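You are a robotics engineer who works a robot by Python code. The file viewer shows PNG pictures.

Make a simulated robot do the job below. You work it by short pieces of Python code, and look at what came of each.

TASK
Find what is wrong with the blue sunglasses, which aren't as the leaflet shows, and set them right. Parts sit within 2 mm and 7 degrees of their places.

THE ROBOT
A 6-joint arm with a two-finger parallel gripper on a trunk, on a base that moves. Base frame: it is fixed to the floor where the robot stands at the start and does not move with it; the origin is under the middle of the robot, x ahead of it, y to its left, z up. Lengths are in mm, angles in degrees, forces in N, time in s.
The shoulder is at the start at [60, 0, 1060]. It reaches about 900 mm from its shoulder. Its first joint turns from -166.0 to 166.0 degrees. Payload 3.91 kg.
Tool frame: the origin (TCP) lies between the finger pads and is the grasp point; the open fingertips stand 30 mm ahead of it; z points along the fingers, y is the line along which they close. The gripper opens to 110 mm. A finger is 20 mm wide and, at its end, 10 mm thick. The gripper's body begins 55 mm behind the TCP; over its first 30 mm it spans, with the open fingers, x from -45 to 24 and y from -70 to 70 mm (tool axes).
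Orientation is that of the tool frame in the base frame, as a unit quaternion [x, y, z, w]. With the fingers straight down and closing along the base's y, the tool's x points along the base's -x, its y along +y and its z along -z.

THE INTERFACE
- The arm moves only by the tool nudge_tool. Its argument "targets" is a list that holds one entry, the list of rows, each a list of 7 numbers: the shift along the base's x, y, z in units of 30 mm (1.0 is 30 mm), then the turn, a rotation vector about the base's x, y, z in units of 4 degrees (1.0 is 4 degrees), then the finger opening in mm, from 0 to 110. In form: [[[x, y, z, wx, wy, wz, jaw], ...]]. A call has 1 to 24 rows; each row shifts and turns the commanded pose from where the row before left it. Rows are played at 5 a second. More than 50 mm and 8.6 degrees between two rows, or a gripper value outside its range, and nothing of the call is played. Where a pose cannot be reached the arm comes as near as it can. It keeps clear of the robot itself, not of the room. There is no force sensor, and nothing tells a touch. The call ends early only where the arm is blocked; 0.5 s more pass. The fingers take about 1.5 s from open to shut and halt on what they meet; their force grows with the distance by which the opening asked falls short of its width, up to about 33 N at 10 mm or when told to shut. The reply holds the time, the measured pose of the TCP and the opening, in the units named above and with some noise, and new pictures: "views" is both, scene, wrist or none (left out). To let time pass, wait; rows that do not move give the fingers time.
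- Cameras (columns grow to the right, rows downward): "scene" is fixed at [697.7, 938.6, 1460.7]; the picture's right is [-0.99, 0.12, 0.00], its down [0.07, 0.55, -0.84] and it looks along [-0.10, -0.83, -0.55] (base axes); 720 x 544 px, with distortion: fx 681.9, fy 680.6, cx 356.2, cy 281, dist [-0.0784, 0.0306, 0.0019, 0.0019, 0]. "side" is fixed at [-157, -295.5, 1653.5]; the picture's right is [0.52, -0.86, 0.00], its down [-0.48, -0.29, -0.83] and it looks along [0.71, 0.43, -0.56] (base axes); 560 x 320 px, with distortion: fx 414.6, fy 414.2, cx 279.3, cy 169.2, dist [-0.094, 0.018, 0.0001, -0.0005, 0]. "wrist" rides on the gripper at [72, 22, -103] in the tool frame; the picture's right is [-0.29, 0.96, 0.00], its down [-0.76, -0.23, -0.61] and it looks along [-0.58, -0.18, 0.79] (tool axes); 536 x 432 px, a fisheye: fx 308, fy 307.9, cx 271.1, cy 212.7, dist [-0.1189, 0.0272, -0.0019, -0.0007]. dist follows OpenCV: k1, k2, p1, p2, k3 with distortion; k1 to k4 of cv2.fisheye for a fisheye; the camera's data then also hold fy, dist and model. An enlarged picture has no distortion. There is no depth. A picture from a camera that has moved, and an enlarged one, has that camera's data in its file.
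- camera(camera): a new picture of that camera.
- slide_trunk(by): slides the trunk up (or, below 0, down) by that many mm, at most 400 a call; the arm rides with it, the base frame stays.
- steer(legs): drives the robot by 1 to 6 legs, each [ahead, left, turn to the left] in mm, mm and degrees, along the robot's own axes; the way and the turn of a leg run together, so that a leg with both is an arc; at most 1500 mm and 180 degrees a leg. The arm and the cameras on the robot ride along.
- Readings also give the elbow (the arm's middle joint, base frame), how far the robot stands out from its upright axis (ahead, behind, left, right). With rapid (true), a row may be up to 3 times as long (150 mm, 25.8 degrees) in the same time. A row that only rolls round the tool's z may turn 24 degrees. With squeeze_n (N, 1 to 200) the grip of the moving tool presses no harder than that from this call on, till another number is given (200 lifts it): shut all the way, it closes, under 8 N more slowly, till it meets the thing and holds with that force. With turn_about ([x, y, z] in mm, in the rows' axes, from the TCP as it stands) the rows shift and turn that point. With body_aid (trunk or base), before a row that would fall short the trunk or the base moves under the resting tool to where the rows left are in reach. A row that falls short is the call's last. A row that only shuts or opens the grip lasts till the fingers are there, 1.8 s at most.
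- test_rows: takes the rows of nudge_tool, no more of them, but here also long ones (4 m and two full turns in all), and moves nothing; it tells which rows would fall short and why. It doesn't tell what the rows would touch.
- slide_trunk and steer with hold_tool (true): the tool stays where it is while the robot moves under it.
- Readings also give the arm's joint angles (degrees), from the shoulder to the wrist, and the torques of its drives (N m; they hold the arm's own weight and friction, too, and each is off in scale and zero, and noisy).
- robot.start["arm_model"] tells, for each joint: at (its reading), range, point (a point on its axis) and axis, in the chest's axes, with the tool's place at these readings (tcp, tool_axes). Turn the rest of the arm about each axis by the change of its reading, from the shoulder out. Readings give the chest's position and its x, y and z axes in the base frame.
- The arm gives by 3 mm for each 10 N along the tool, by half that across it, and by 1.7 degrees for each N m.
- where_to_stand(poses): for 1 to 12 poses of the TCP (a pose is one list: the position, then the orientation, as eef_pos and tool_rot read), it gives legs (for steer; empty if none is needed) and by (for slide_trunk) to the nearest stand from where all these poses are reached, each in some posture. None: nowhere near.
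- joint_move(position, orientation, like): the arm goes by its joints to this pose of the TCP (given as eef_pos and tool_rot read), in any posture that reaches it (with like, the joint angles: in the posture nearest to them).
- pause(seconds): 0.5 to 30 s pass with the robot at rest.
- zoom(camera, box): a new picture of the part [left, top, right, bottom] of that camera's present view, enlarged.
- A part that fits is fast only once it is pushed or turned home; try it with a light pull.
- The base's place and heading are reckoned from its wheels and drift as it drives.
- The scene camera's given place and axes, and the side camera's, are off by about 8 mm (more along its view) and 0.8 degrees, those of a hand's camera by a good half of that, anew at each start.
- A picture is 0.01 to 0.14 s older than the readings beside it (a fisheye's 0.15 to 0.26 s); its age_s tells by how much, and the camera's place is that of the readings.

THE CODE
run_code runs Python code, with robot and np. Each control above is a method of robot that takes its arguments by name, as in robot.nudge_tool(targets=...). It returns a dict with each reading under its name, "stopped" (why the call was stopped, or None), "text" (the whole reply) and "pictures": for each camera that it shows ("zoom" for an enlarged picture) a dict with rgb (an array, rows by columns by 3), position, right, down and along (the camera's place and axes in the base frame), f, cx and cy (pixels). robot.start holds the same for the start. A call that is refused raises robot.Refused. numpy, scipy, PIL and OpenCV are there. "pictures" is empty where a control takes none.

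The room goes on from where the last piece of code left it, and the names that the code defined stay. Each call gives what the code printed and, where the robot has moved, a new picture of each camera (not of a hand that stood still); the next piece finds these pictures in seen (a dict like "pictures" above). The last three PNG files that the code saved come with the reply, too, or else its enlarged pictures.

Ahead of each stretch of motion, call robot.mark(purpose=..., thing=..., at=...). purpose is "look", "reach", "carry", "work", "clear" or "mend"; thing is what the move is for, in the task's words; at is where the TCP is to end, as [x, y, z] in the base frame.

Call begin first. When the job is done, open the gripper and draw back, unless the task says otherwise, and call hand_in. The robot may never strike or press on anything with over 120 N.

Request:
begin()

```text
The code runs in /workdir/runs/start0.
time_s: 0.0
eef_pos: [328.2, 220.6, 1218.0]
tool_rot: [-0.001, 1.0, 0.0, 0.0]
grip_width: 110.0
joint angles: [-39.2, 6.0, 0.0, 79.2, 0.0, 94.8, 39.2]
joint torques: [-0.48, -7.71, -0.54, -7.3, -0.02, 0.1, -0.03]
elbow: [67.4, 4.7, 1426.0]
trunk travel left (down, up): [-500.0, 90.0]
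robot x, y, heading: [1.0, -0.0, 0.0]
stands out: [382.0, 296.0, 296.0, 296.0]
chest position: [0.8, 1.5, 1060.6]
chest axes: [[1.0, 0.0, -0.0002], [0.0, 1.0, -0.0008], [0.0002, 0.0008, 1.0]]
at 0 s; pictures: scene, wrist, side
```

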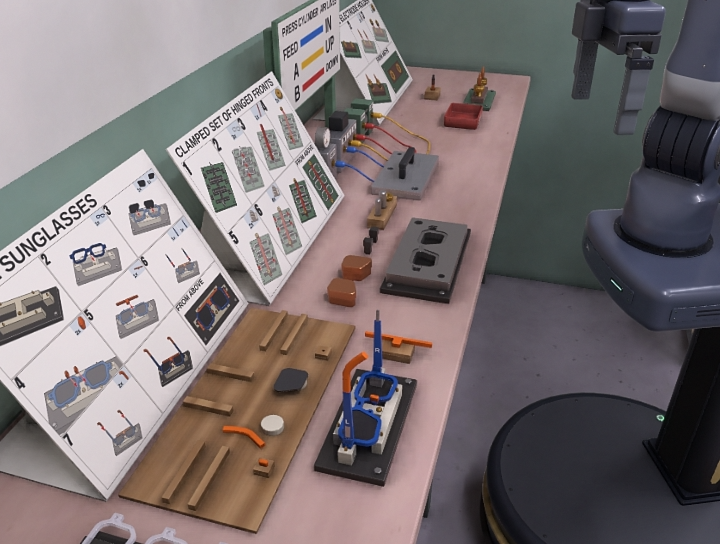

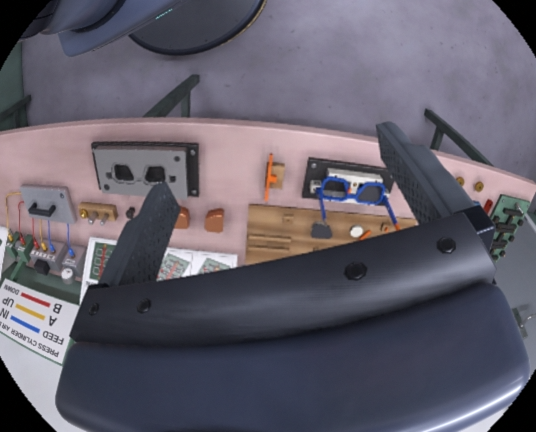

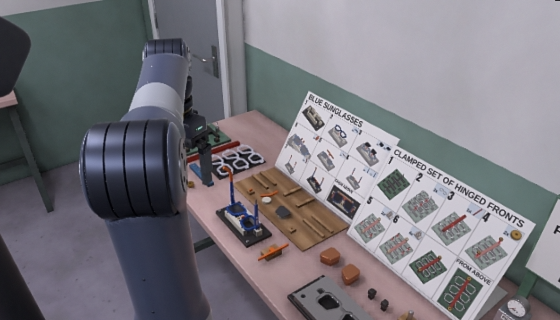

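```python
print(robot.start.keys())
print(robot.start['arm_model'])
from PIL import Image
def save(p,name):
    Image.fromarray(p['rgb']).save(name)
r=robot.zoom(camera='scene',box=[0,140,260,400]); z1=r['pictures']['zoom']; save(z1,'a.png'); print(z1['rgb'].shape,{k:v for k,v in z1.items() if k!='rgb'})
r=robot.zoom(camera='scene',box=[290,300,470,490]); z2=r['pictures']['zoom']; save(z2,'b.png')
r=robot.zoom(camera='side',box=[270,85,410,235]); z3=r['pictures']['zoom']; save(z3,'c.png')
print(r['text'])
```

```text
dict_keys(['stopped', 'text', 'time_s', 'eef_pos', 'tool_rot', 'grip_width', 'joint angles', 'joint torques', 'elbow', 'trunk travel left (down, up)', 'robot x, y, heading', 'stands out', 'chest position', 'chest axes', 'pictures', 'arm_model'])
{'at': [-39.23, 6.04, 0.0, 79.19, 0.0, 94.76, 39.23], 'range': [[-164.0, 164.0], [-84.0, 118.0], [0.0, 0.0], [2.0, 152.0], [-164.0, 164.0], [-115.0, 115.0], [-172.0, 172.0]], 'point': [[59.9, -0.7, -165.5], [59.8, -0.9, 0.2], [68.7, 6.3, 108.8], [66.4, 4.2, 365.3], [151.3, 73.6, 344.4], [327.7, 217.6, 363.6], [327.7, 217.6, 293.6]], 'axis': [[0.0002, 0.0008, -1.0], [-0.6324, 0.7746, 0.0005], [0.0, 0.0, 0.0], [-0.6324, 0.7746, 0.0005], [0.7719, 0.6302, 0.0838], [-0.6324, 0.7746, 0.0005], [0.0002, 0.0008, -1.0]], 'slides': [False, False, False, False, False, False, False], 'tcp': [327.7, 217.7, 158.6], 'tool_axes': [[-1.0, 0.0, -0.0002], [0.0, 1.0, 0.0008], [0.0002, 0.0008, -1.0]]}
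(546, 720, 3) {'position': array([ 697.7,  938.6, 1460.7]), 'right': array([-0.9923,  0.1238,  0.    ]), 'down': array([ 0.068 ,  0.5456, -0.8353]), 'along': array([-0.1034, -0.8288, -0.5499]), 'f': 1395.4, 'cx': 790.9, 'cy': 297.4, 'age_s': 0.052}
2.09 times; it has an f, cx and cy of its own
at 0 s; pictures: a.png, b.png, c.png
```

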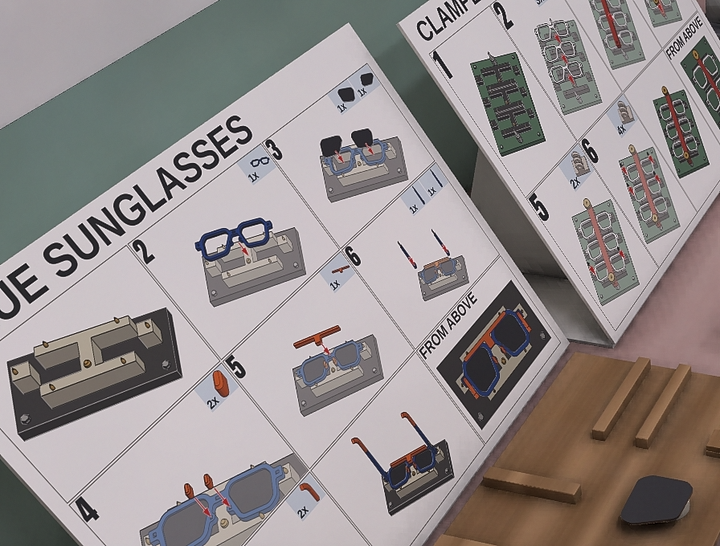

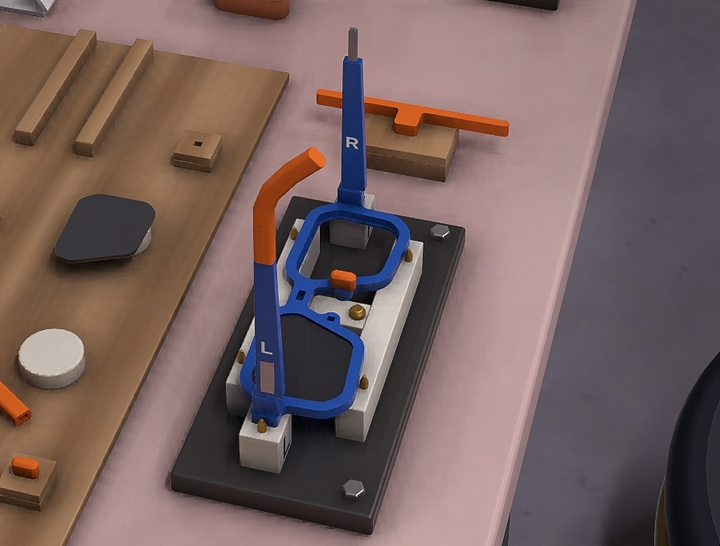

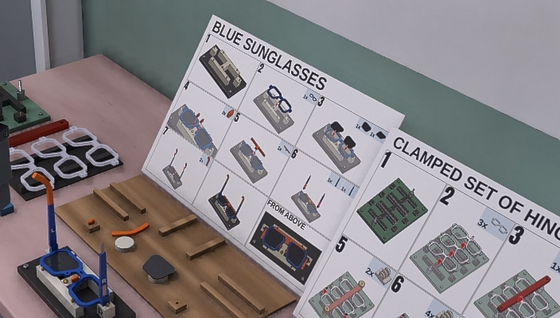

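```python
def zoom(cam,box,name):
    r=robot.zoom(camera=cam,box=box); p=r['pictures']['zoom']; save(p,name); return p
za=zoom('scene',[140,240,260,350],'a.png')
zb=zoom('scene',[90,325,210,465],'b.png')
zc=zoom('scene',[20,300,140,425],'c.png')
```

```text
at 0 s; pictures: a.png, b.png, c.png
```

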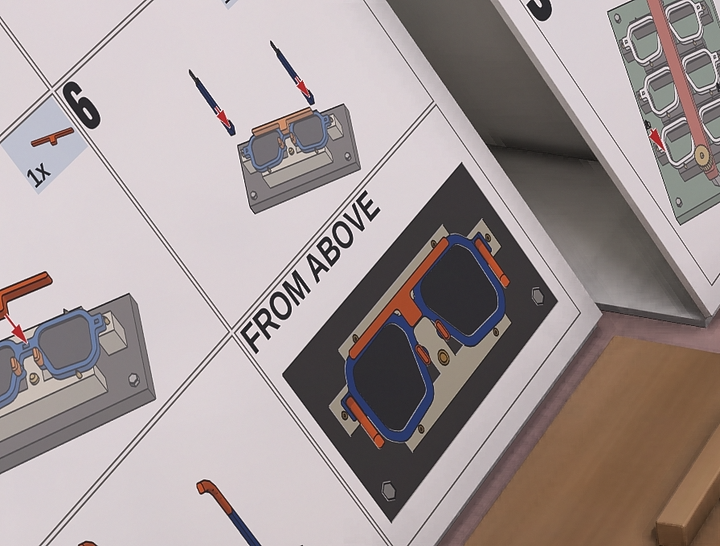

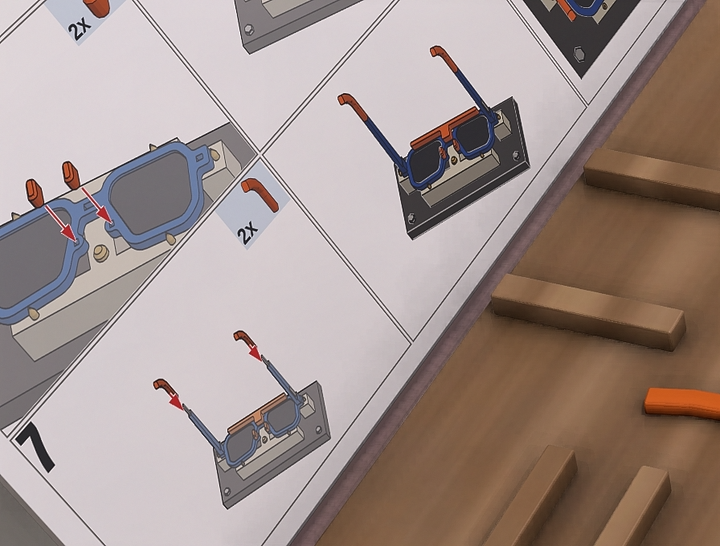

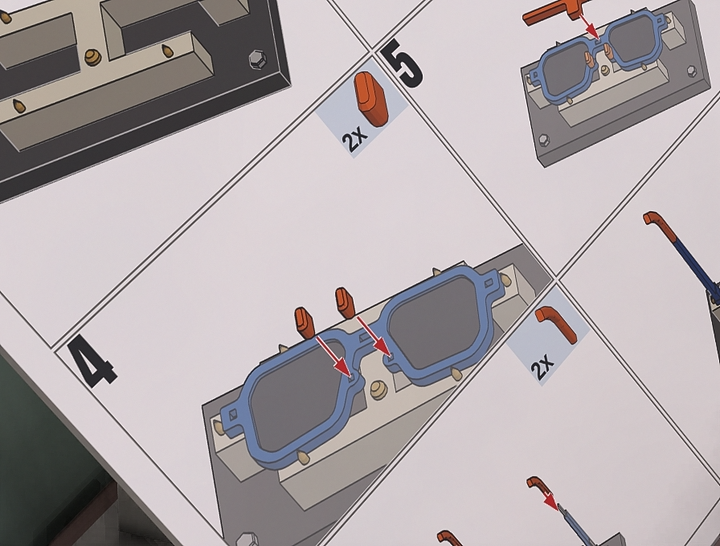

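```python
za=zoom('scene',[310,365,430,485],'a.png')
zb=zoom('scene',[215,350,335,485],'b.png')
zc=zoom('scene',[330,300,440,390],'c.png')
```

```text
at 0 s; pictures: a.png, b.png, c.png
```

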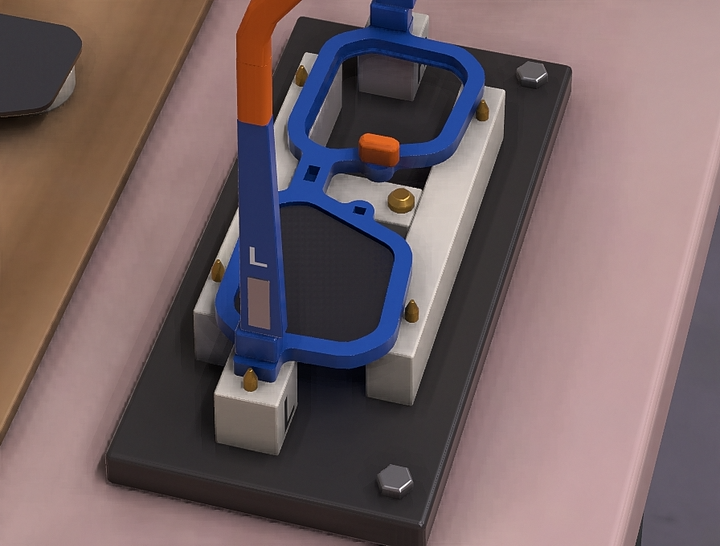

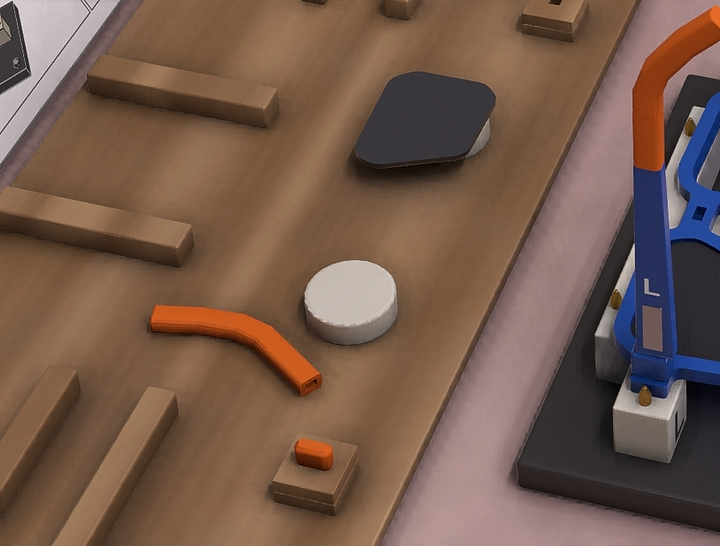

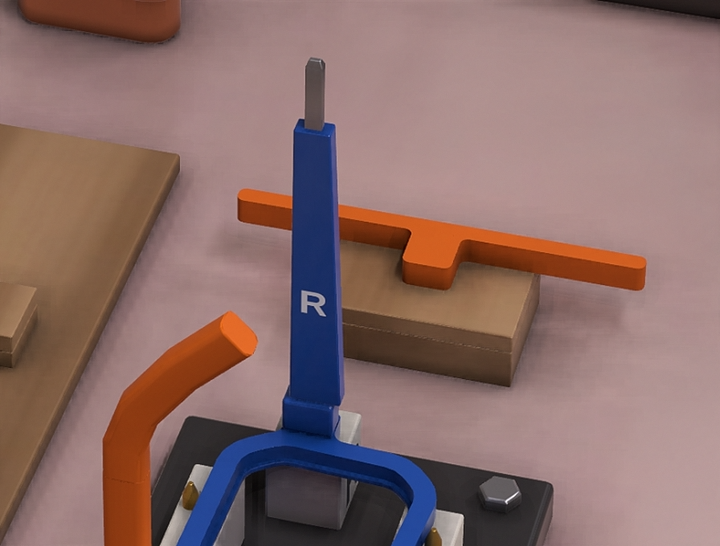

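```python
zd=zoom('side',[205,160,300,265],'a.png')
ze=zoom('wrist',[290,140,410,250],'b.png')
zf=zoom('wrist',[230,140,330,250],'c.png')
print({k:v for k,v in ze.items() if k!='rgb'})
print({k:v for k,v in robot.start['pictures']['wrist'].items() if k!='rgb'})
```

```text
{'position': array([ 256.2,  242.2, 1321. ]), 'right': array([ 0.2887,  0.9575, -0.0015]), 'down': array([ 0.7602, -0.2282,  0.6083]), 'along': array([ 0.5821, -0.1767, -0.7937]), 'f': 1185.8, 'cx': -73.1, 'cy': 347.3, 'age_s': 0.184}
{'position': array([ 256.2,  242.2, 1321. ]), 'right': array([ 0.2887,  0.9575, -0.0015]), 'down': array([ 0.7602, -0.2282,  0.6083]), 'along': array([ 0.5821, -0.1767, -0.7937]), 'f': 308.0, 'cx': 271.1, 'cy': 212.7, 'fy': 307.9, 'dist': array([-0.1189,  0.0272, -0.0019, -0.0007]), 'model': 'fisheye', 'age_s': 0.184}
at 0 s; pictures: a.png, b.png, c.png
```

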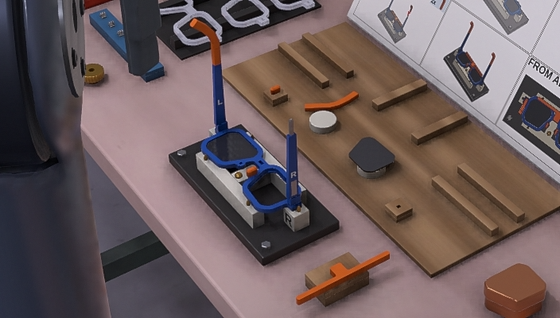

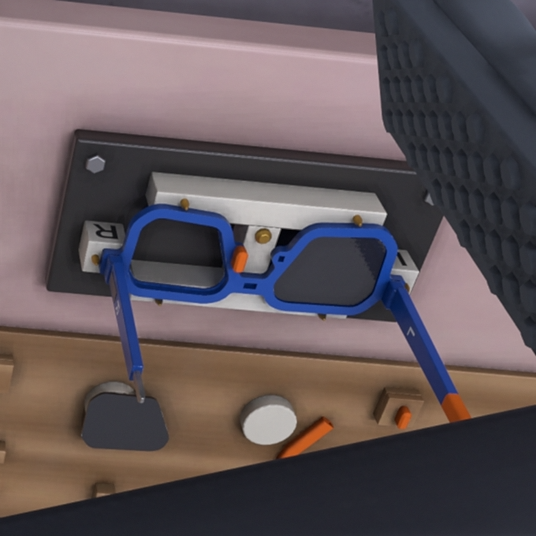

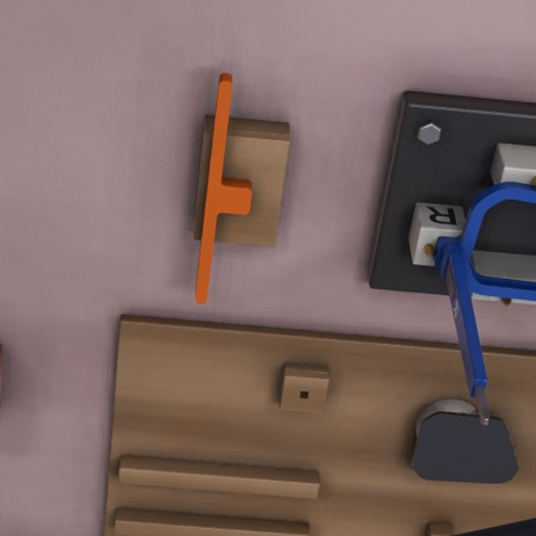

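```python
import cv2, pickle
def ray(p,uv):
    uv=np.array(uv,float)
    if 'dist' in p:
        K=np.array([[p['f'],0,p['cx']],[0,p.get('fy',p['f']),p['cy']],[0,0,1.]])
        if p.get('model')=='fisheye':
            n=cv2.fisheye.undistortPoints(uv.reshape(1,1,2),K,np.array(p['dist'],float)).ravel()
        else:
            n=cv2.undistortPoints(uv.reshape(1,1,2),K,np.array(p['dist'],float)).ravel()
    else:
        n=np.array([(uv[0]-p['cx'])/p['f'],(uv[1]-p['cy'])/p['f']])
    d=n[0]*p['right']+n[1]*p['down']+p['along']
    return np.array(p['position'],float),d/np.linalg.norm(d)
def tri(obs):
    A=np.zeros((3,3));b=np.zeros(3);R=[]
    for p,uv in obs:
        o,d=ray(p,uv);M=np.eye(3)-np.outer(d,d);A+=M;b+=M@o;R.append((o,M))
    x=np.linalg.solve(A,b)
    return x.round(1),[round(float(np.linalg.norm(M@(x-o))),1) for o,M in R]
def onz(p,uv,z):
    o,d=ray(p,uv);return (o+d*(z-o[2])/d[2]).round(1)
print('bolt R',tri([(za,(532,72)),(zd,(266,244)),(ze,(96,162))]))
print('bolt L',tri([(za,(395,478)),(zd,(181,152))]))
print('centre pin',tri([(za,(401,197)),(zd,(240,175)),(ze,(263,237))]))
print('R temple top',tri([(zc,(315,60)),(zd,(291,120)),(ze,(142,400))]))
print('pedestal',tri([(zb,(350,292)),(zd,(322,119)),(ze,(268,424))]))
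print('pad',tri([(zb,(314,446)),(zd,(275,88)),(ze,(404,418))]))
s1=zoom('scene',[335,305,425,395],'a.png')
s2=zoom('side',[215,190,275,250],'b.png')
s3=zoom('wrist',[300,155,380,225],'c.png')
```

```text
bolt R (array([538.3, 234.5, 817.2]), [2.8, 5.3, 6.1])
bolt L (array([602.3, 383.6, 814.7]), [0.2, 0.2])
centre pin (array([590.2, 302.2, 835.6]), [2.6, 6.3, 6.9])
R temple top (array([582.6, 230.5, 940.8]), [2.7, 6.1, 6.4])
pedestal (array([728.5, 292.6, 817. ]), [2.2, 5.8, 6.4])
pad (array([740.1, 363.1, 823.8]), [2.3, 6.3, 6.9])
at 0 s; pictures: a.png, b.png, c.png
```

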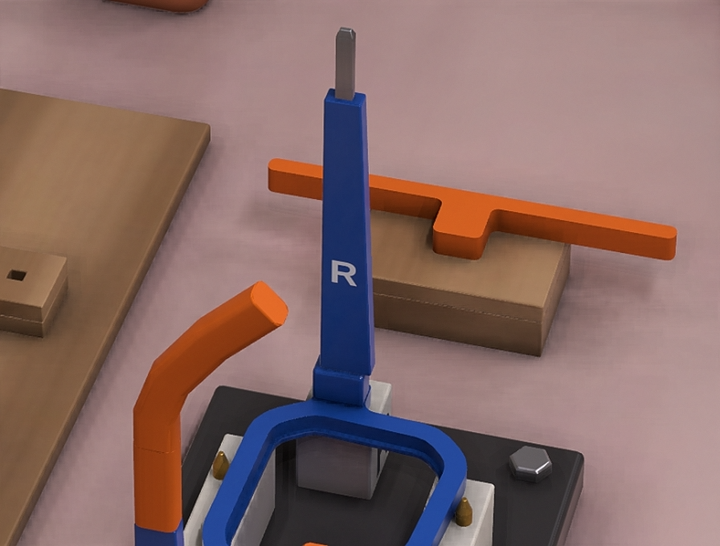

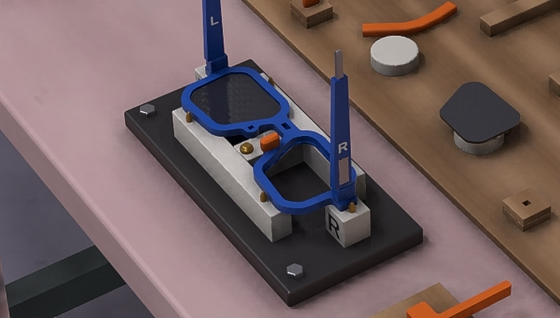

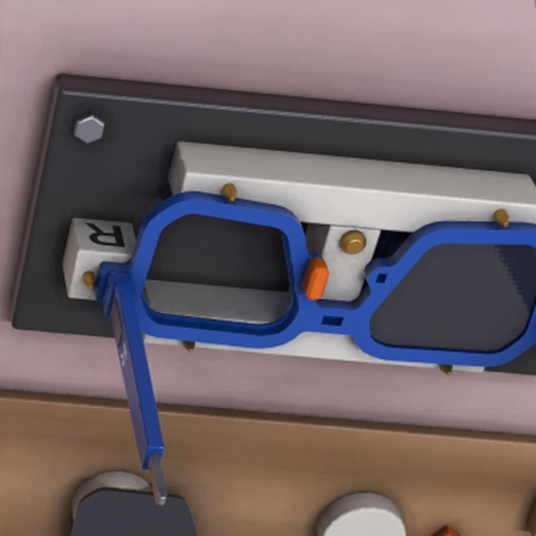

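```python
l1=zoom('scene',[170,265,260,355],'l1.png')
l2=zoom('scene',[135,320,225,410],'l2.png')
l3=zoom('scene',[95,270,185,350],'l3.png')
def crop(p,box,s,name):
    im=Image.fromarray(p['rgb']).crop(box); im=im.resize((int(im.width*s),int(im.height*s)),Image.BICUBIC); im.save(name)
print(l1['f'],l2['f'],l3['f'])
```

```text
4105.2 4078.0 4589.4
at 0 s; pictures: l1.png, l2.png, l3.png
```

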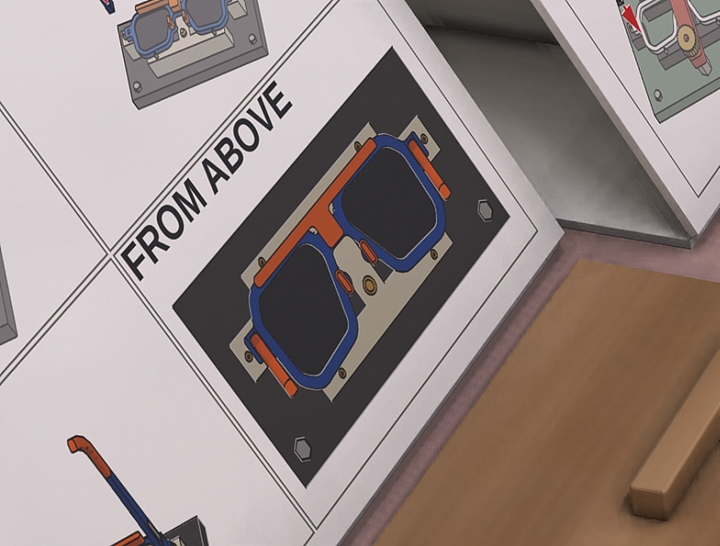

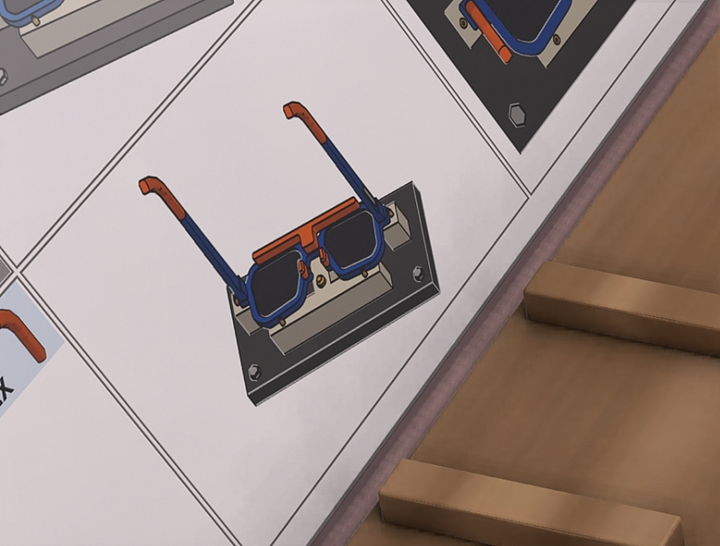

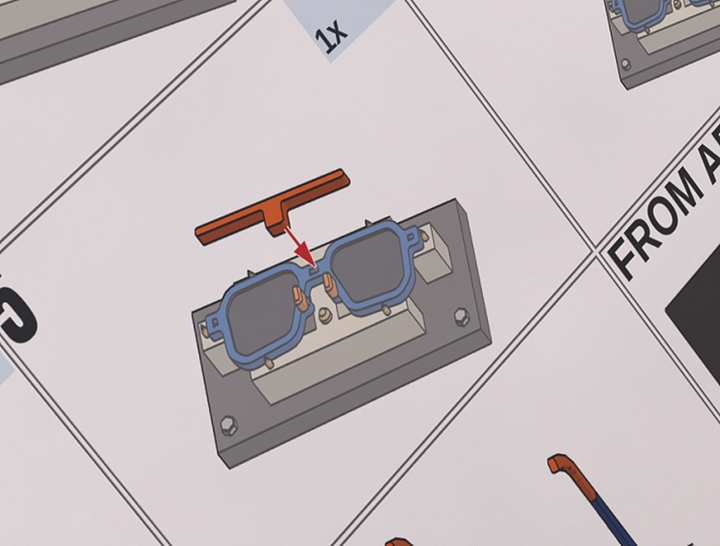

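```python
src=np.float32([(172,304),(392,45),(510,216),(305,489)])
for n,uv in dict(c1=(106,456),c2=(427,520),c3=(572,66),c4=(297,16)).items(): print(n,onz(za,uv,810))
for n,uv in dict(c1=(125,85),c2=(288,292),c3=(423,229)).items(): print(n,onz(s2,uv,810))
for n,uv in dict(c1=(77,130),c2=(47,290)).items(): print(n,onz(ze,uv,810))
W,H=184*6,88*6
M=cv2.getPerspectiveTransform(src,np.float32([(20,20),(20+W,20),(20+W,20+H),(20,20+H)]))
Image.fromarray(cv2.warpPerspective(l1['rgb'],M,(W+40,H+40),flags=cv2.INTER_CUBIC)).save('a.png')
```

```text
c1 [678.5 362.4 810. ]
c2 [595.2 394.9 810. ]
c3 [521.1 222.3 810. ]
c4 [604.3 187.8 810. ]
c1 [617.2 411.6 810. ]
c2 [523.9 225.9 810. ]
c3 [603.6 189.6 810. ]
c1 [526.7 234.5 810. ]
c2 [612.9 199.6 810. ]
at 0 s; pictures: a.png
```

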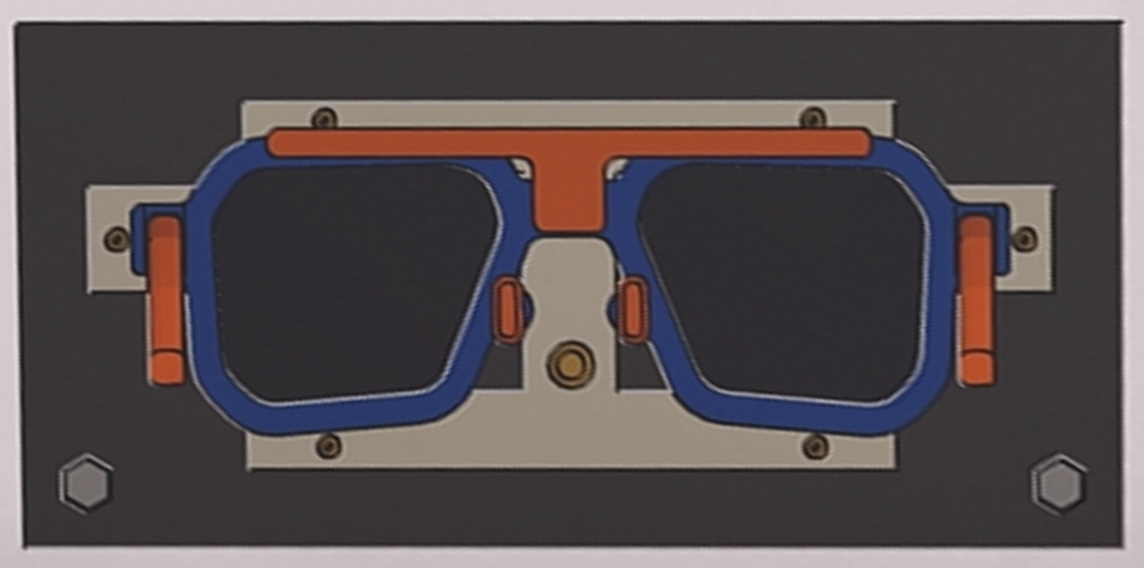

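```python
g1=zoom('scene',[550,0,700,145],'a.png')
g2=zoom('side',[150,90,260,200],'b.png')
g3=zoom('wrist',[60,90,500,330],'c.png')
print(robot.start['eef_pos'],robot.start['tool_rot'])
for n,p in robot.start['pictures'].items(): print(n,{k:v for k,v in p.items() if k!='rgb'})
```

```text
[328.2, 220.6, 1218.0] [-0.001, 1.0, 0.0, 0.0]
scene {'position': array([ 697.7,  938.6, 1460.7]), 'right': array([-0.9923,  0.1238,  0.    ]), 'down': array([ 0.068 ,  0.5456, -0.8353]), 'along': array([-0.1034, -0.8288, -0.5499]), 'f': 681.9, 'cx': 356.2, 'cy': 281.0, 'fy': 680.6, 'dist': array([-0.0784,  0.0306,  0.0019,  0.0019,  0.    ]), 'model': 'radial', 'age_s': 0.052}
wrist {'position': array([ 256.2,  242.2, 1321. ]), 'right': array([ 0.2887,  0.9575, -0.0015]), 'down': array([ 0.7602, -0.2282,  0.6083]), 'along': array([ 0.5821, -0.1767, -0.7937]), 'f': 308.0, 'cx': 271.1, 'cy': 212.7, 'fy': 307.9, 'dist': array([-0.1189,  0.0272, -0.0019, -0.0007]), 'model': 'fisheye', 'age_s': 0.184}
side {'position': array([-157. , -295.5, 1653.5]), 'right': array([ 0.5176, -0.8557,  0.    ]), 'down': array([-0.4817, -0.2914, -0.8265]), 'along': array([ 0.7072,  0.4278, -0.5629]), 'f': 414.6, 'cx': 279.3, 'cy': 169.2, 'fy': 414.2, 'dist': array([-0.094 ,  0.018 ,  0.0001, -0.0005,  0.    ]), 'model': 'radial', 'age_s': 0.025}
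at 0 s; pictures: a.png, b.png, c.png
```

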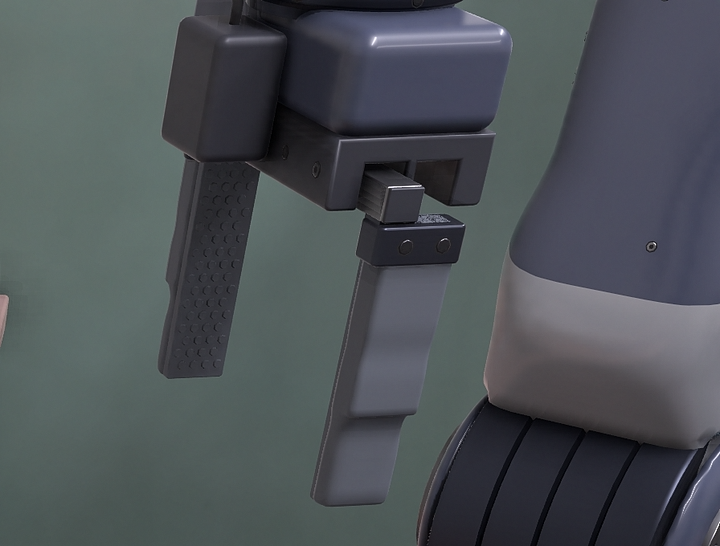

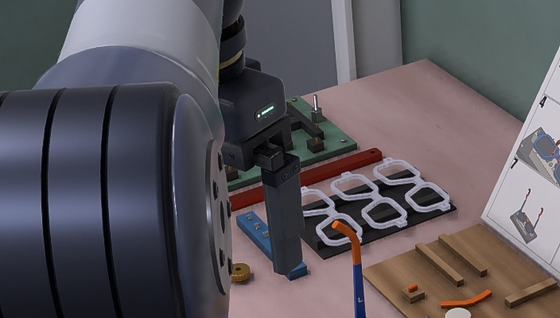

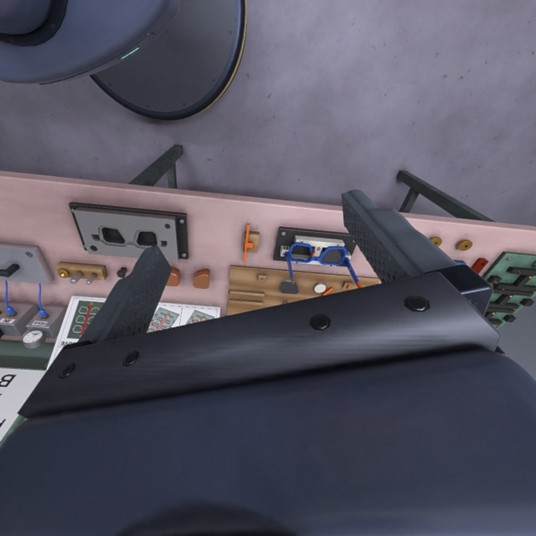

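```python
def proj(p,X):
    X=np.atleast_2d(np.array(X,float))-p['position']
    c=np.stack([X@p['right'],X@p['down'],X@p['along']],1)
    if 'dist' in p:
        K=np.array([[p['f'],0,p['cx']],[0,p.get('fy',p['f']),p['cy']],[0,0,1.]])
        if p.get('model')=='fisheye':
            return cv2.fisheye.projectPoints(c.reshape(-1,1,3),np.zeros(3),np.zeros(3),K,np.array(p['dist'],float))[0].reshape(-1,2)
        return cv2.projectPoints(c,np.zeros(3),np.zeros(3),K,np.array(p['dist'],float))[0].reshape(-1,2)
    return np.stack([p['f']*c[:,0]/c[:,2]+p['cx'],p['f']*c[:,1]/c[:,2]+p['cy']],1)
def plan(p,c,ang,hw,hh,s,z):
    # picture: up = u, left = v
    a=np.radians(ang);u=np.array([np.cos(a),np.sin(a),0]);v=np.array([-np.sin(a),np.cos(a),0])
    jj,ii=np.meshgrid(np.arange(int(2*hw*s)),np.arange(int(2*hh*s)))
    X=np.array([c[0],c[1],z])+(hh-ii[...,None]/s)*u+(hw-jj[...,None]/s)*v
    uv=proj(p,X.reshape(-1,3)).reshape(ii.shape+(2,)).astype(np.float32)
    return cv2.remap(p['rgb'],uv[...,0],uv[...,1],cv2.INTER_CUBIC)
Image.fromarray(plan(zb,(725,300),-23,110,70,4,820)).save('a.png')
Image.fromarray(plan(s2,(700,260),-23,110,70,4,820)).save('b.png')
Image.fromarray(plan(za,(602,297),-23,110,70,4,838)).save('c.png')
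print('lens corner',tri([(zb,(368,166)),(s2,(486,82))]))
print('tip socket',tri([(zb,(311,383)),(s2,(365,29))]))
print('tip free',tri([(zb,(153,318)),(s2,(453,8))]))
print('L tip end',tri([(zc,(238,334)),(zd,(194,22))]))
print('bar ends',tri([(zc,(240,192)),(zd,(387,251)),(zf,(201,301))]),tri([(zc,(644,259)),(zd,(298,297)),(zf,(226,79))]))
print('camera in scene',proj(robot.start['pictures']['scene'],[256.2,242.2,1321]),proj(robot.start['pictures']['side'],[256.2,242.2,1321]))
```

```text
lens corner (array([723.4, 223.2, 814.4]), [4.1, 4.1])
tip socket (array([741.4, 318.9, 807.6]), [0.1, 0.1])
tip free (array([791.8, 283.7, 806.2]), [1.1, 1.1])
L tip end (array([615.9, 361.1, 978.5]), [0.2, 0.2])
bar ends (array([584.1, 126.6, 825.3]), [3.2, 5.5, 6.4]) (array([490.1, 165.8, 825.8]), [3.3, 5.1, 6.2])
camera in scene [[690.22639441   4.14623694]] [[137.07628254 122.52539018]]
at 0 s; pictures: a.png, b.png, c.png
```

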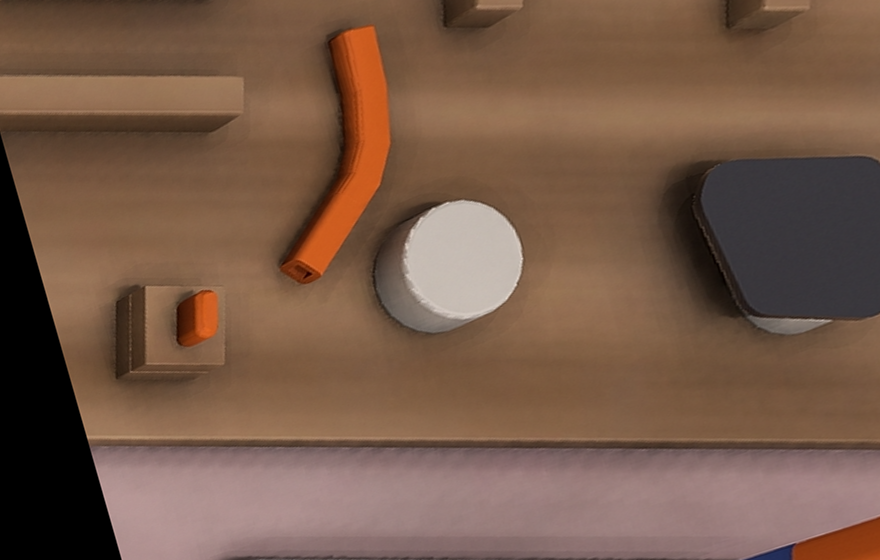

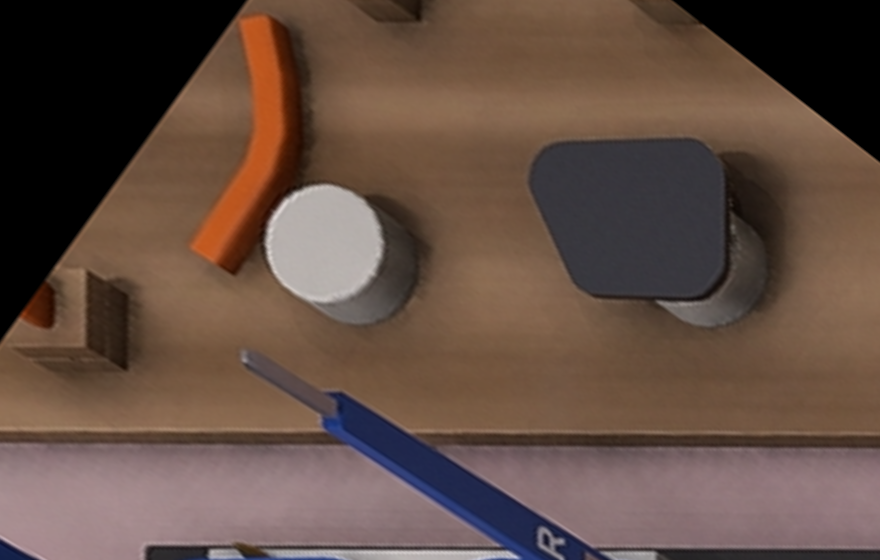

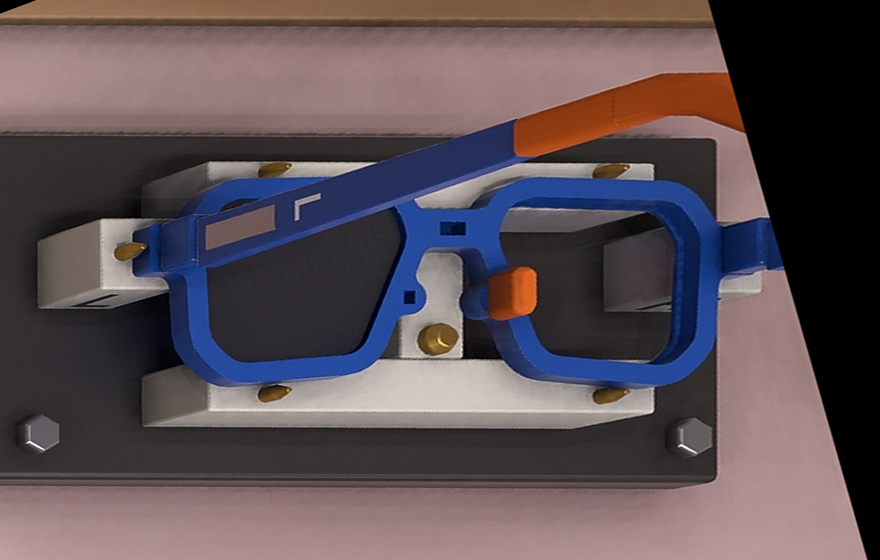

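```python
from scipy.spatial.transform import Rotation as Rot, Slerp
from scipy.optimize import least_squares
am=robot.start['arm_model']
def fk(q,chest):
    R=np.eye(3);t=np.zeros(3);pts=[]
    for i in range(7):
        p=np.array(am['point'][i]);pts.append(R@p+t+chest)
        if i==2: continue
        Ri=Rot.from_rotvec(np.array(am['axis'][i])*np.radians(q[i]-am['at'][i])).as_matrix()
        t=R@(p-Ri@p)+t;R=R@Ri
    return R@np.array(am['tcp'])+t+chest,R@np.array(am['tool_axes']).T,pts
idx=[0,1,3,4,5,6]
def ik(p,R,chest,q0):
    def f(x):
        q=np.zeros(7);q[idx]=x;pp,RR,_=fk(q,chest)
        return np.r_[pp-p,200*Rot.from_matrix(RR@R.T).as_rotvec()]
    s=least_squares(f,np.array(q0)[idx]);q=np.zeros(7);q[idx]=s.x
    return q.round(1),round(np.linalg.norm(s.fun),1)
def Rdown(yaw):
    a=np.radians(yaw);x=np.array([np.cos(a),np.sin(a),0]);z=np.array([0,0,-1.]);return np.stack([x,np.cross(z,x),z],1)
a=np.radians(-23);U=np.array([np.cos(a),np.sin(a),0]);V=np.array([-np.sin(a),np.cos(a),0]);Z=np.array([0,0,1.])
def Rxz(x,z): return np.stack([x,np.cross(z,x),z],1)
poses=dict(lens=([695,218,850],Rdown(247)),lensP=([588,265,868],Rdown(247)),pad=([740,363,850],Rdown(247)),padUp=([740,363,1000],Rdown(247)),padP=([602,308,872],Rdown(247)),bar=([537,146,850],Rdown(157)),
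 tip=([750,305,836],Rdown(126)),tipP=(np.array([583,230,950])-25*V,Rxz(-Z,V)),tip2=([750,305,836],Rdown(306)),tipP2=(np.array([583,230,950])-25*V,Rxz(Z,V)))
for d in (170,230):
    chest=np.array([0.8,1.5,1060.6])+d*V;print(d)
    for n,(p,R) in poses.items():
        q0=[-15,40,0,60,0,80,0] if 'tipP' not in n else [0,40,0,90,-80,80,0]
        print(n,*ik(np.array(p,float),R,chest,q0))
w0=robot.start['pictures']['wrist']
print('feet',onz(w0,(195,78),0),onz(w0,(428,112),0),onz(w0,(150,115),0),onz(w0,(490,160),0))
print('edge',[ (onz(w0,uv,800)@U).round() for uv in [(100,118),(250,120),(450,150)]])
r=robot.where_to_stand(poses=[list(map(float,p))+list(Rot.from_matrix(R).as_quat()) for n,(p,R) in poses.items()]);print(r['text'])
g=zoom('wrist',[100,0,536,200],'a.png')
```

```text
170
lens [ -6.1  61.3   0.   61.5  -0.1  57.3 -60.8] 0.0
lensP [-13.2  48.1   0.   85.5  -0.1  46.4 -53.8] 0.0
pad [-18.6  73.2   0.   36.2  -0.   70.6 -48.4] 0.0
padUp [-18.6  63.5   0.   29.1  -0.   87.4 -48.4] 0.0
padP [-17.6  50.3   0.   79.9  -0.1  49.9 -49.3] 0.0
bar [ 1.6 44.3  0.  98.9 -0.1 36.8 21.5] 0.0
tip [-13.4  73.3   0.   38.7  -0.   68.   67.4] 0.0
tipP [ 20.8  59.    0.   99.5 -88.  -89.2  21.4] 0.0
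tip2 [ -13.4   73.3    0.    38.7   -0.    68.  -112.6] 0.0
tipP2 [  20.8   59.     0.    99.5 -268.    89.1   21.4] 0.0
230
lens [ -0.6  58.    0.   68.6  -0.1  53.4 -66.4] 0.0
lensP [ -6.9  44.8   0.   92.6  -0.1  42.7 -60.1] 0.0
pad [-14.3  66.6   0.   50.2  -0.   63.2 -52.6] 0.0
padUp [-14.3  55.4   0.   44.5  -0.   80.1 -52.6] 0.0
padP [-12.   46.4   0.   88.1  -0.1  45.5 -55. ] 0.0
bar [ 9.700e+00  4.280e+01  0.000e+00  1.024e+02 -1.000e-01  3.470e+01
  1.330e+01] 0.0
tip [-8.8 67.7  0.  50.7 -0.  61.6 62.8] 0.0
tipP [ 29.6  59.1   0.   99.1 -96.1 -92.4  21.6] 0.0
tip2 [  -8.8   67.6    0.    50.7   -0.    61.6 -117.2] 0.0
tipP2 [  29.5   59.1    0.    99.1 -276.1   92.4   21.7] 0.0
feet [ 405.8 -158.     0. ] [841.7 885.9   0. ] [ 490.  -439.1    0. ] [1221.1 1367.1    0. ]
edge [np.float64(334.0), np.float64(334.0), np.float64(324.0)]
legs: [[150.0, 225.0, 0.0]]
by: 0.0
at 0 s; pictures: scene, wrist, side, a.png
```

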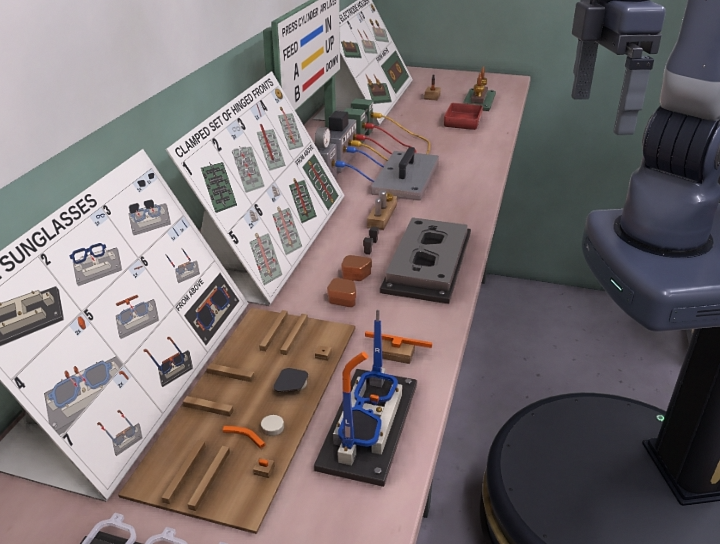

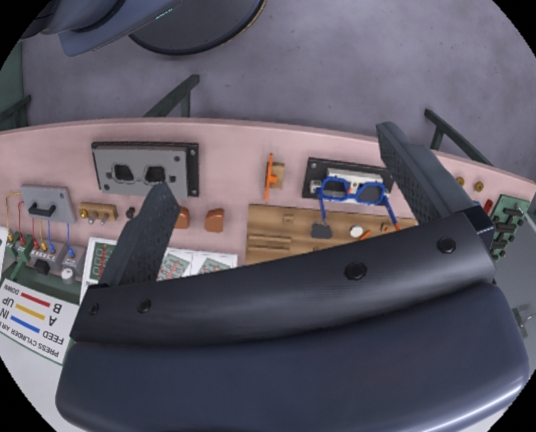

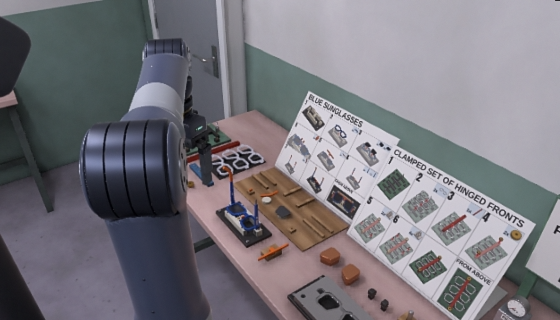

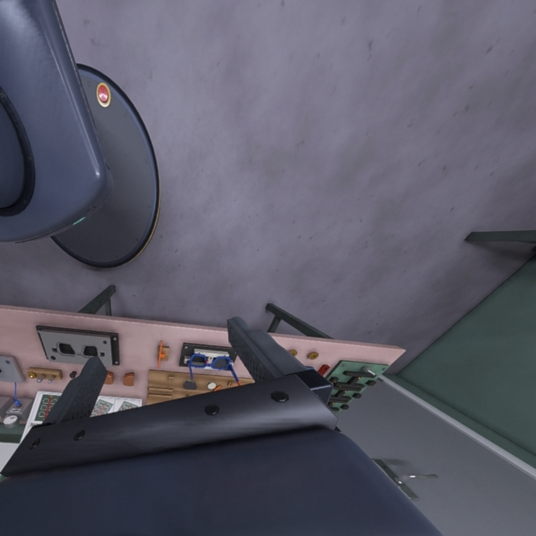

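```python
robot.mark(purpose='reach',thing='right lens of the blue sunglasses',at=[406,405,1218])
r=robot.steer(legs=[[78,184,0]]);print(r['text'])
```

```text
time_s: 1.9
eef_pos: [405.9, 402.4, 1217.7]
tool_rot: [0.0, 1.0, -0.001, 0.0]
grip_width: 110.0
joint angles: [-39.2, 6.1, 0.0, 79.2, 0.0, 94.8, 39.2]
joint torques: [-0.64, -7.55, -0.45, -7.66, -0.06, 0.09, 0.0]
elbow: [146.3, 189.5, 1425.2]
trunk travel left (down, up): [-500.0, 90.0]
robot x, y, heading: [76.6, 184.8, -0.4]
stands out: [383.0, 296.0, 296.0, 296.0]
chest position: [78.3, 185.1, 1059.8]
chest axes: [[1.0, -0.0024, -0.0002], [0.0024, 1.0, -0.0009], [0.0002, 0.0009, 1.0]]
at 2 s; pictures: scene, wrist, side
```

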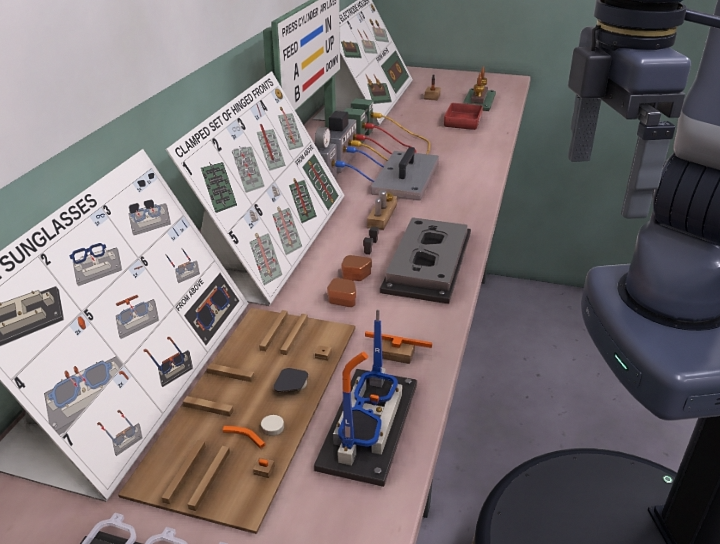

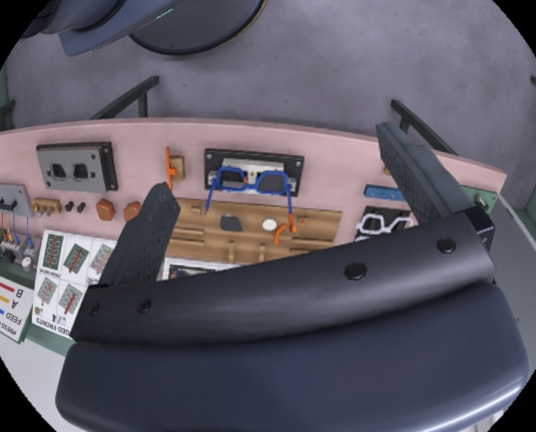

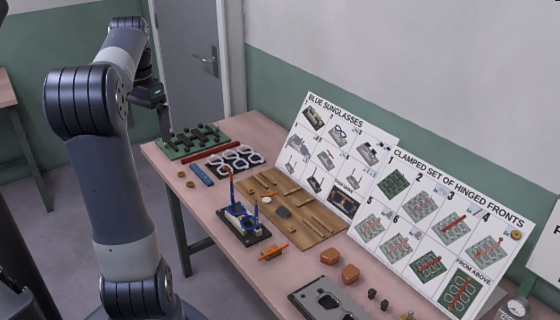

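```python
VW={}
def readpose(n=6):
    P=[];Q=[]
    for i in range(n):
        r=robot.camera(camera='wrist')
        if 'eef_pos' in r: P.append(r['eef_pos']);Q.append(r['tool_rot'])
    return r,P,Q
r,P,Q=readpose();print(r.keys());print(P,Q);print(r['pictures']['wrist']['position'],r['pictures']['wrist']['along'])
r=robot.zoom(camera='wrist',box=[195,135,315,255]);print(r.keys());w1=r['pictures']['zoom'];save(w1,'a.png');print({k:v for k,v in w1.items() if k!='rgb'})
g=zoom('scene',[560,0,720,160],'b.png')
g=zoom('side',[90,30,200,150],'c.png')
```

```text
dict_keys(['stopped', 'text', 'taken', 'pictures'])
[] []
[ 334.8  425.1 1320.3] [ 0.5809 -0.1794 -0.794 ]
dict_keys(['stopped', 'text', '4.24 times; it has an f, cx and cy of its own', 'pictures'])
{'position': array([ 334.8,  425.1, 1320.3]), 'right': array([ 0.2924,  0.9563, -0.0022]), 'down': array([ 0.7597, -0.2309,  0.6079]), 'along': array([ 0.5809, -0.1794, -0.794 ]), 'f': 1306.0, 'cx': 342.0, 'cy': 349.3, 'age_s': 0.191}
at 2 s; pictures: a.png, b.png, c.png
```

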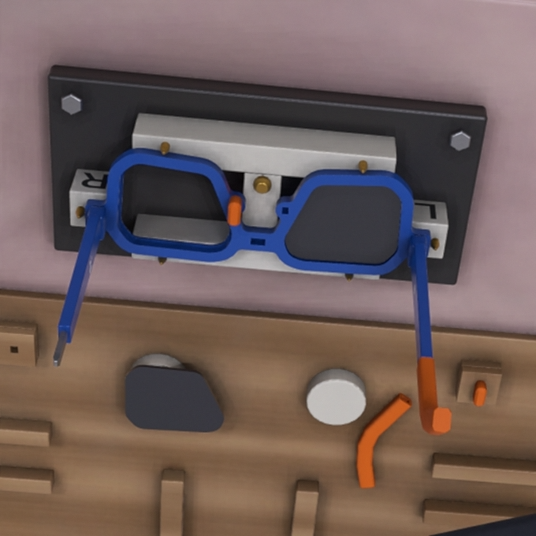

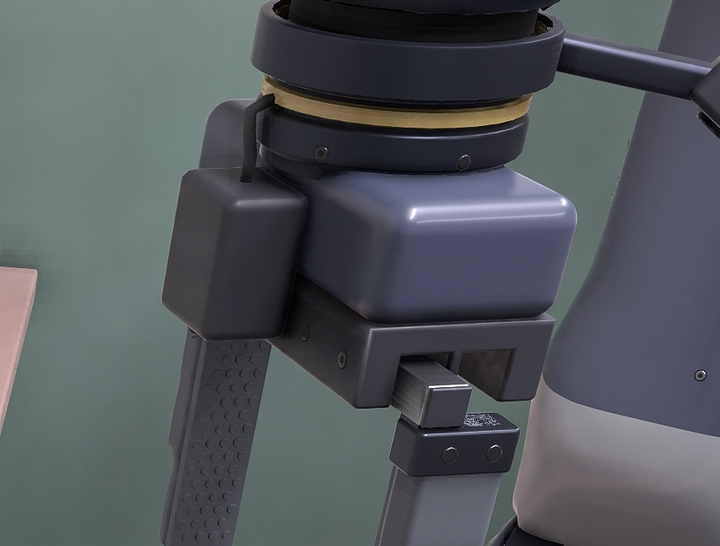

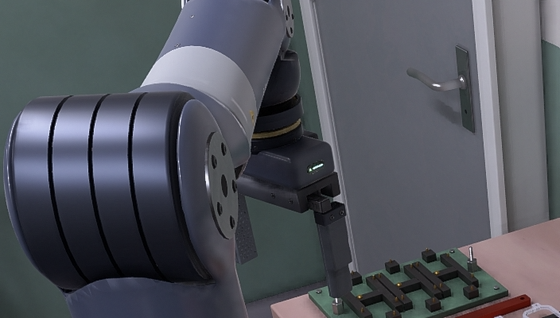

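```python
w1b=zoom('wrist',[195,140,285,230],'x.png');w1c=zoom('wrist',[235,165,325,255],'x.png');w1d=zoom('wrist',[135,130,225,220],'x.png')
w1full=robot.camera(camera='wrist')['pictures']['wrist']
fin110=[zoom('wrist',[120,160,210,250],'x.png'),zoom('wrist',[350,100,440,190],'x.png')]
class S: pass
st=S(); st.p=np.array([405.9,402.4,1217.7]); st.R=Rot.from_quat([0,1,-0.001,0]).as_matrix(); st.jaw=110; st.log=[]
def mkrows(way,speed=200,wspeed=35,ease=True,nmin=2):
    # way: list of (p,R,jaw); smooth path through them
    P=[st.p]+[np.array(w[0],float) for w in way];Rs=[st.R]+[w[1] for w in way];J=[st.jaw]+[w[2] for w in way]
    T=[0]
    for i in range(1,len(P)):
        an=np.degrees(Rot.from_matrix(Rs[i]@Rs[i-1].T).magnitude())
        T.append(T[-1]+max(np.linalg.norm(P[i]-P[i-1])/speed,an/wspeed,1e-3))
    T=np.array(T);n=max(nmin,int(np.ceil(T[-1]*5))+(2 if ease else 0))
    w=np.ones(n)
    if ease and n>=5: w[0]=w[-1]=0.3;w[1]=w[-2]=0.7
    elif ease and n>=3: w[0]=w[-1]=0.5
    s=np.clip(np.cumsum(w)/w.sum()*T[-1],0,T[-1])
    from scipy.interpolate import PchipInterpolator
    pp=PchipInterpolator(T,np.array(P))(s) if len(P)>2 else P[0]+np.outer(s/T[-1],P[1]-P[0])
    RR=Slerp(T,Rot.from_matrix(np.array(Rs)))(s).as_matrix();jj=np.interp(s,T,J)
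    rows=[];p=st.p;R=st.R
    for k in range(n):
        rows.append([*((pp[k]-p)/30),*(np.degrees(Rot.from_matrix(RR[k]@R.T).as_rotvec())/4),jj[k]]);p=pp[k];R=RR[k]
    return [[float(x) for x in r_] for r_ in rows]
def play(rows,**kw):
    for i in range(0,len(rows),24):
        part=rows[i:i+24]
        r=robot.nudge_tool(targets=[part],**kw)
        for q in part:
            st.p=st.p+30*np.array(q[:3]);st.R=Rot.from_rotvec(np.radians(4*np.array(q[3:6]))).as_matrix()@st.R;st.jaw=q[6]
        st.mp=np.array(r['eef_pos']);st.mR=Rot.from_quat(r['tool_rot']).as_matrix();st.r=r;st.log.append((st.p.copy(),st.R.copy(),r))
        print('t',r['time_s'],'cmd',st.p.round(2),'meas',st.mp,'err',(st.mp-st.p).round(2),'rot err',np.degrees(Rot.from_matrix(st.mR@st.R.T).as_rotvec()).round(2),'grip',r['grip_width'],'stopped',r['stopped'])
        print('  q',r['joint angles'],'tau',r['joint torques'])
        if r['stopped']: print(r['text']);break
    return r
def go(way,speed=200,wspeed=35,ease=True,nmin=2,**kw): return play(mkrows(way,speed,wspeed,ease,nmin),**kw)
rows=mkrows([([600,285,1060],Rdown(222),62)])
print(len(rows),robot.test_rows(targets=[rows])['text'])
robot.mark(purpose='reach',thing='right lens of the blue sunglasses',at=[600,285,1060])
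r=play(rows)
```

```text
9 every row is in reach
t 5.2 cmd [ 600.  285. 1060.] meas [ 600.2  283.8 1058.8] err [ 0.2 -1.2 -1.2] rot err [-0.15  0.07 -0.06] grip 62.0 stopped None
  q [-12.3, 30.6, 0.0, 75.8, 0.0, 73.7, -29.8] tau [-0.45, -15.45, -0.54, -6.34, -0.03, 0.01, -0.02]
at 5 s; pictures: scene, wrist, side, x.png
```

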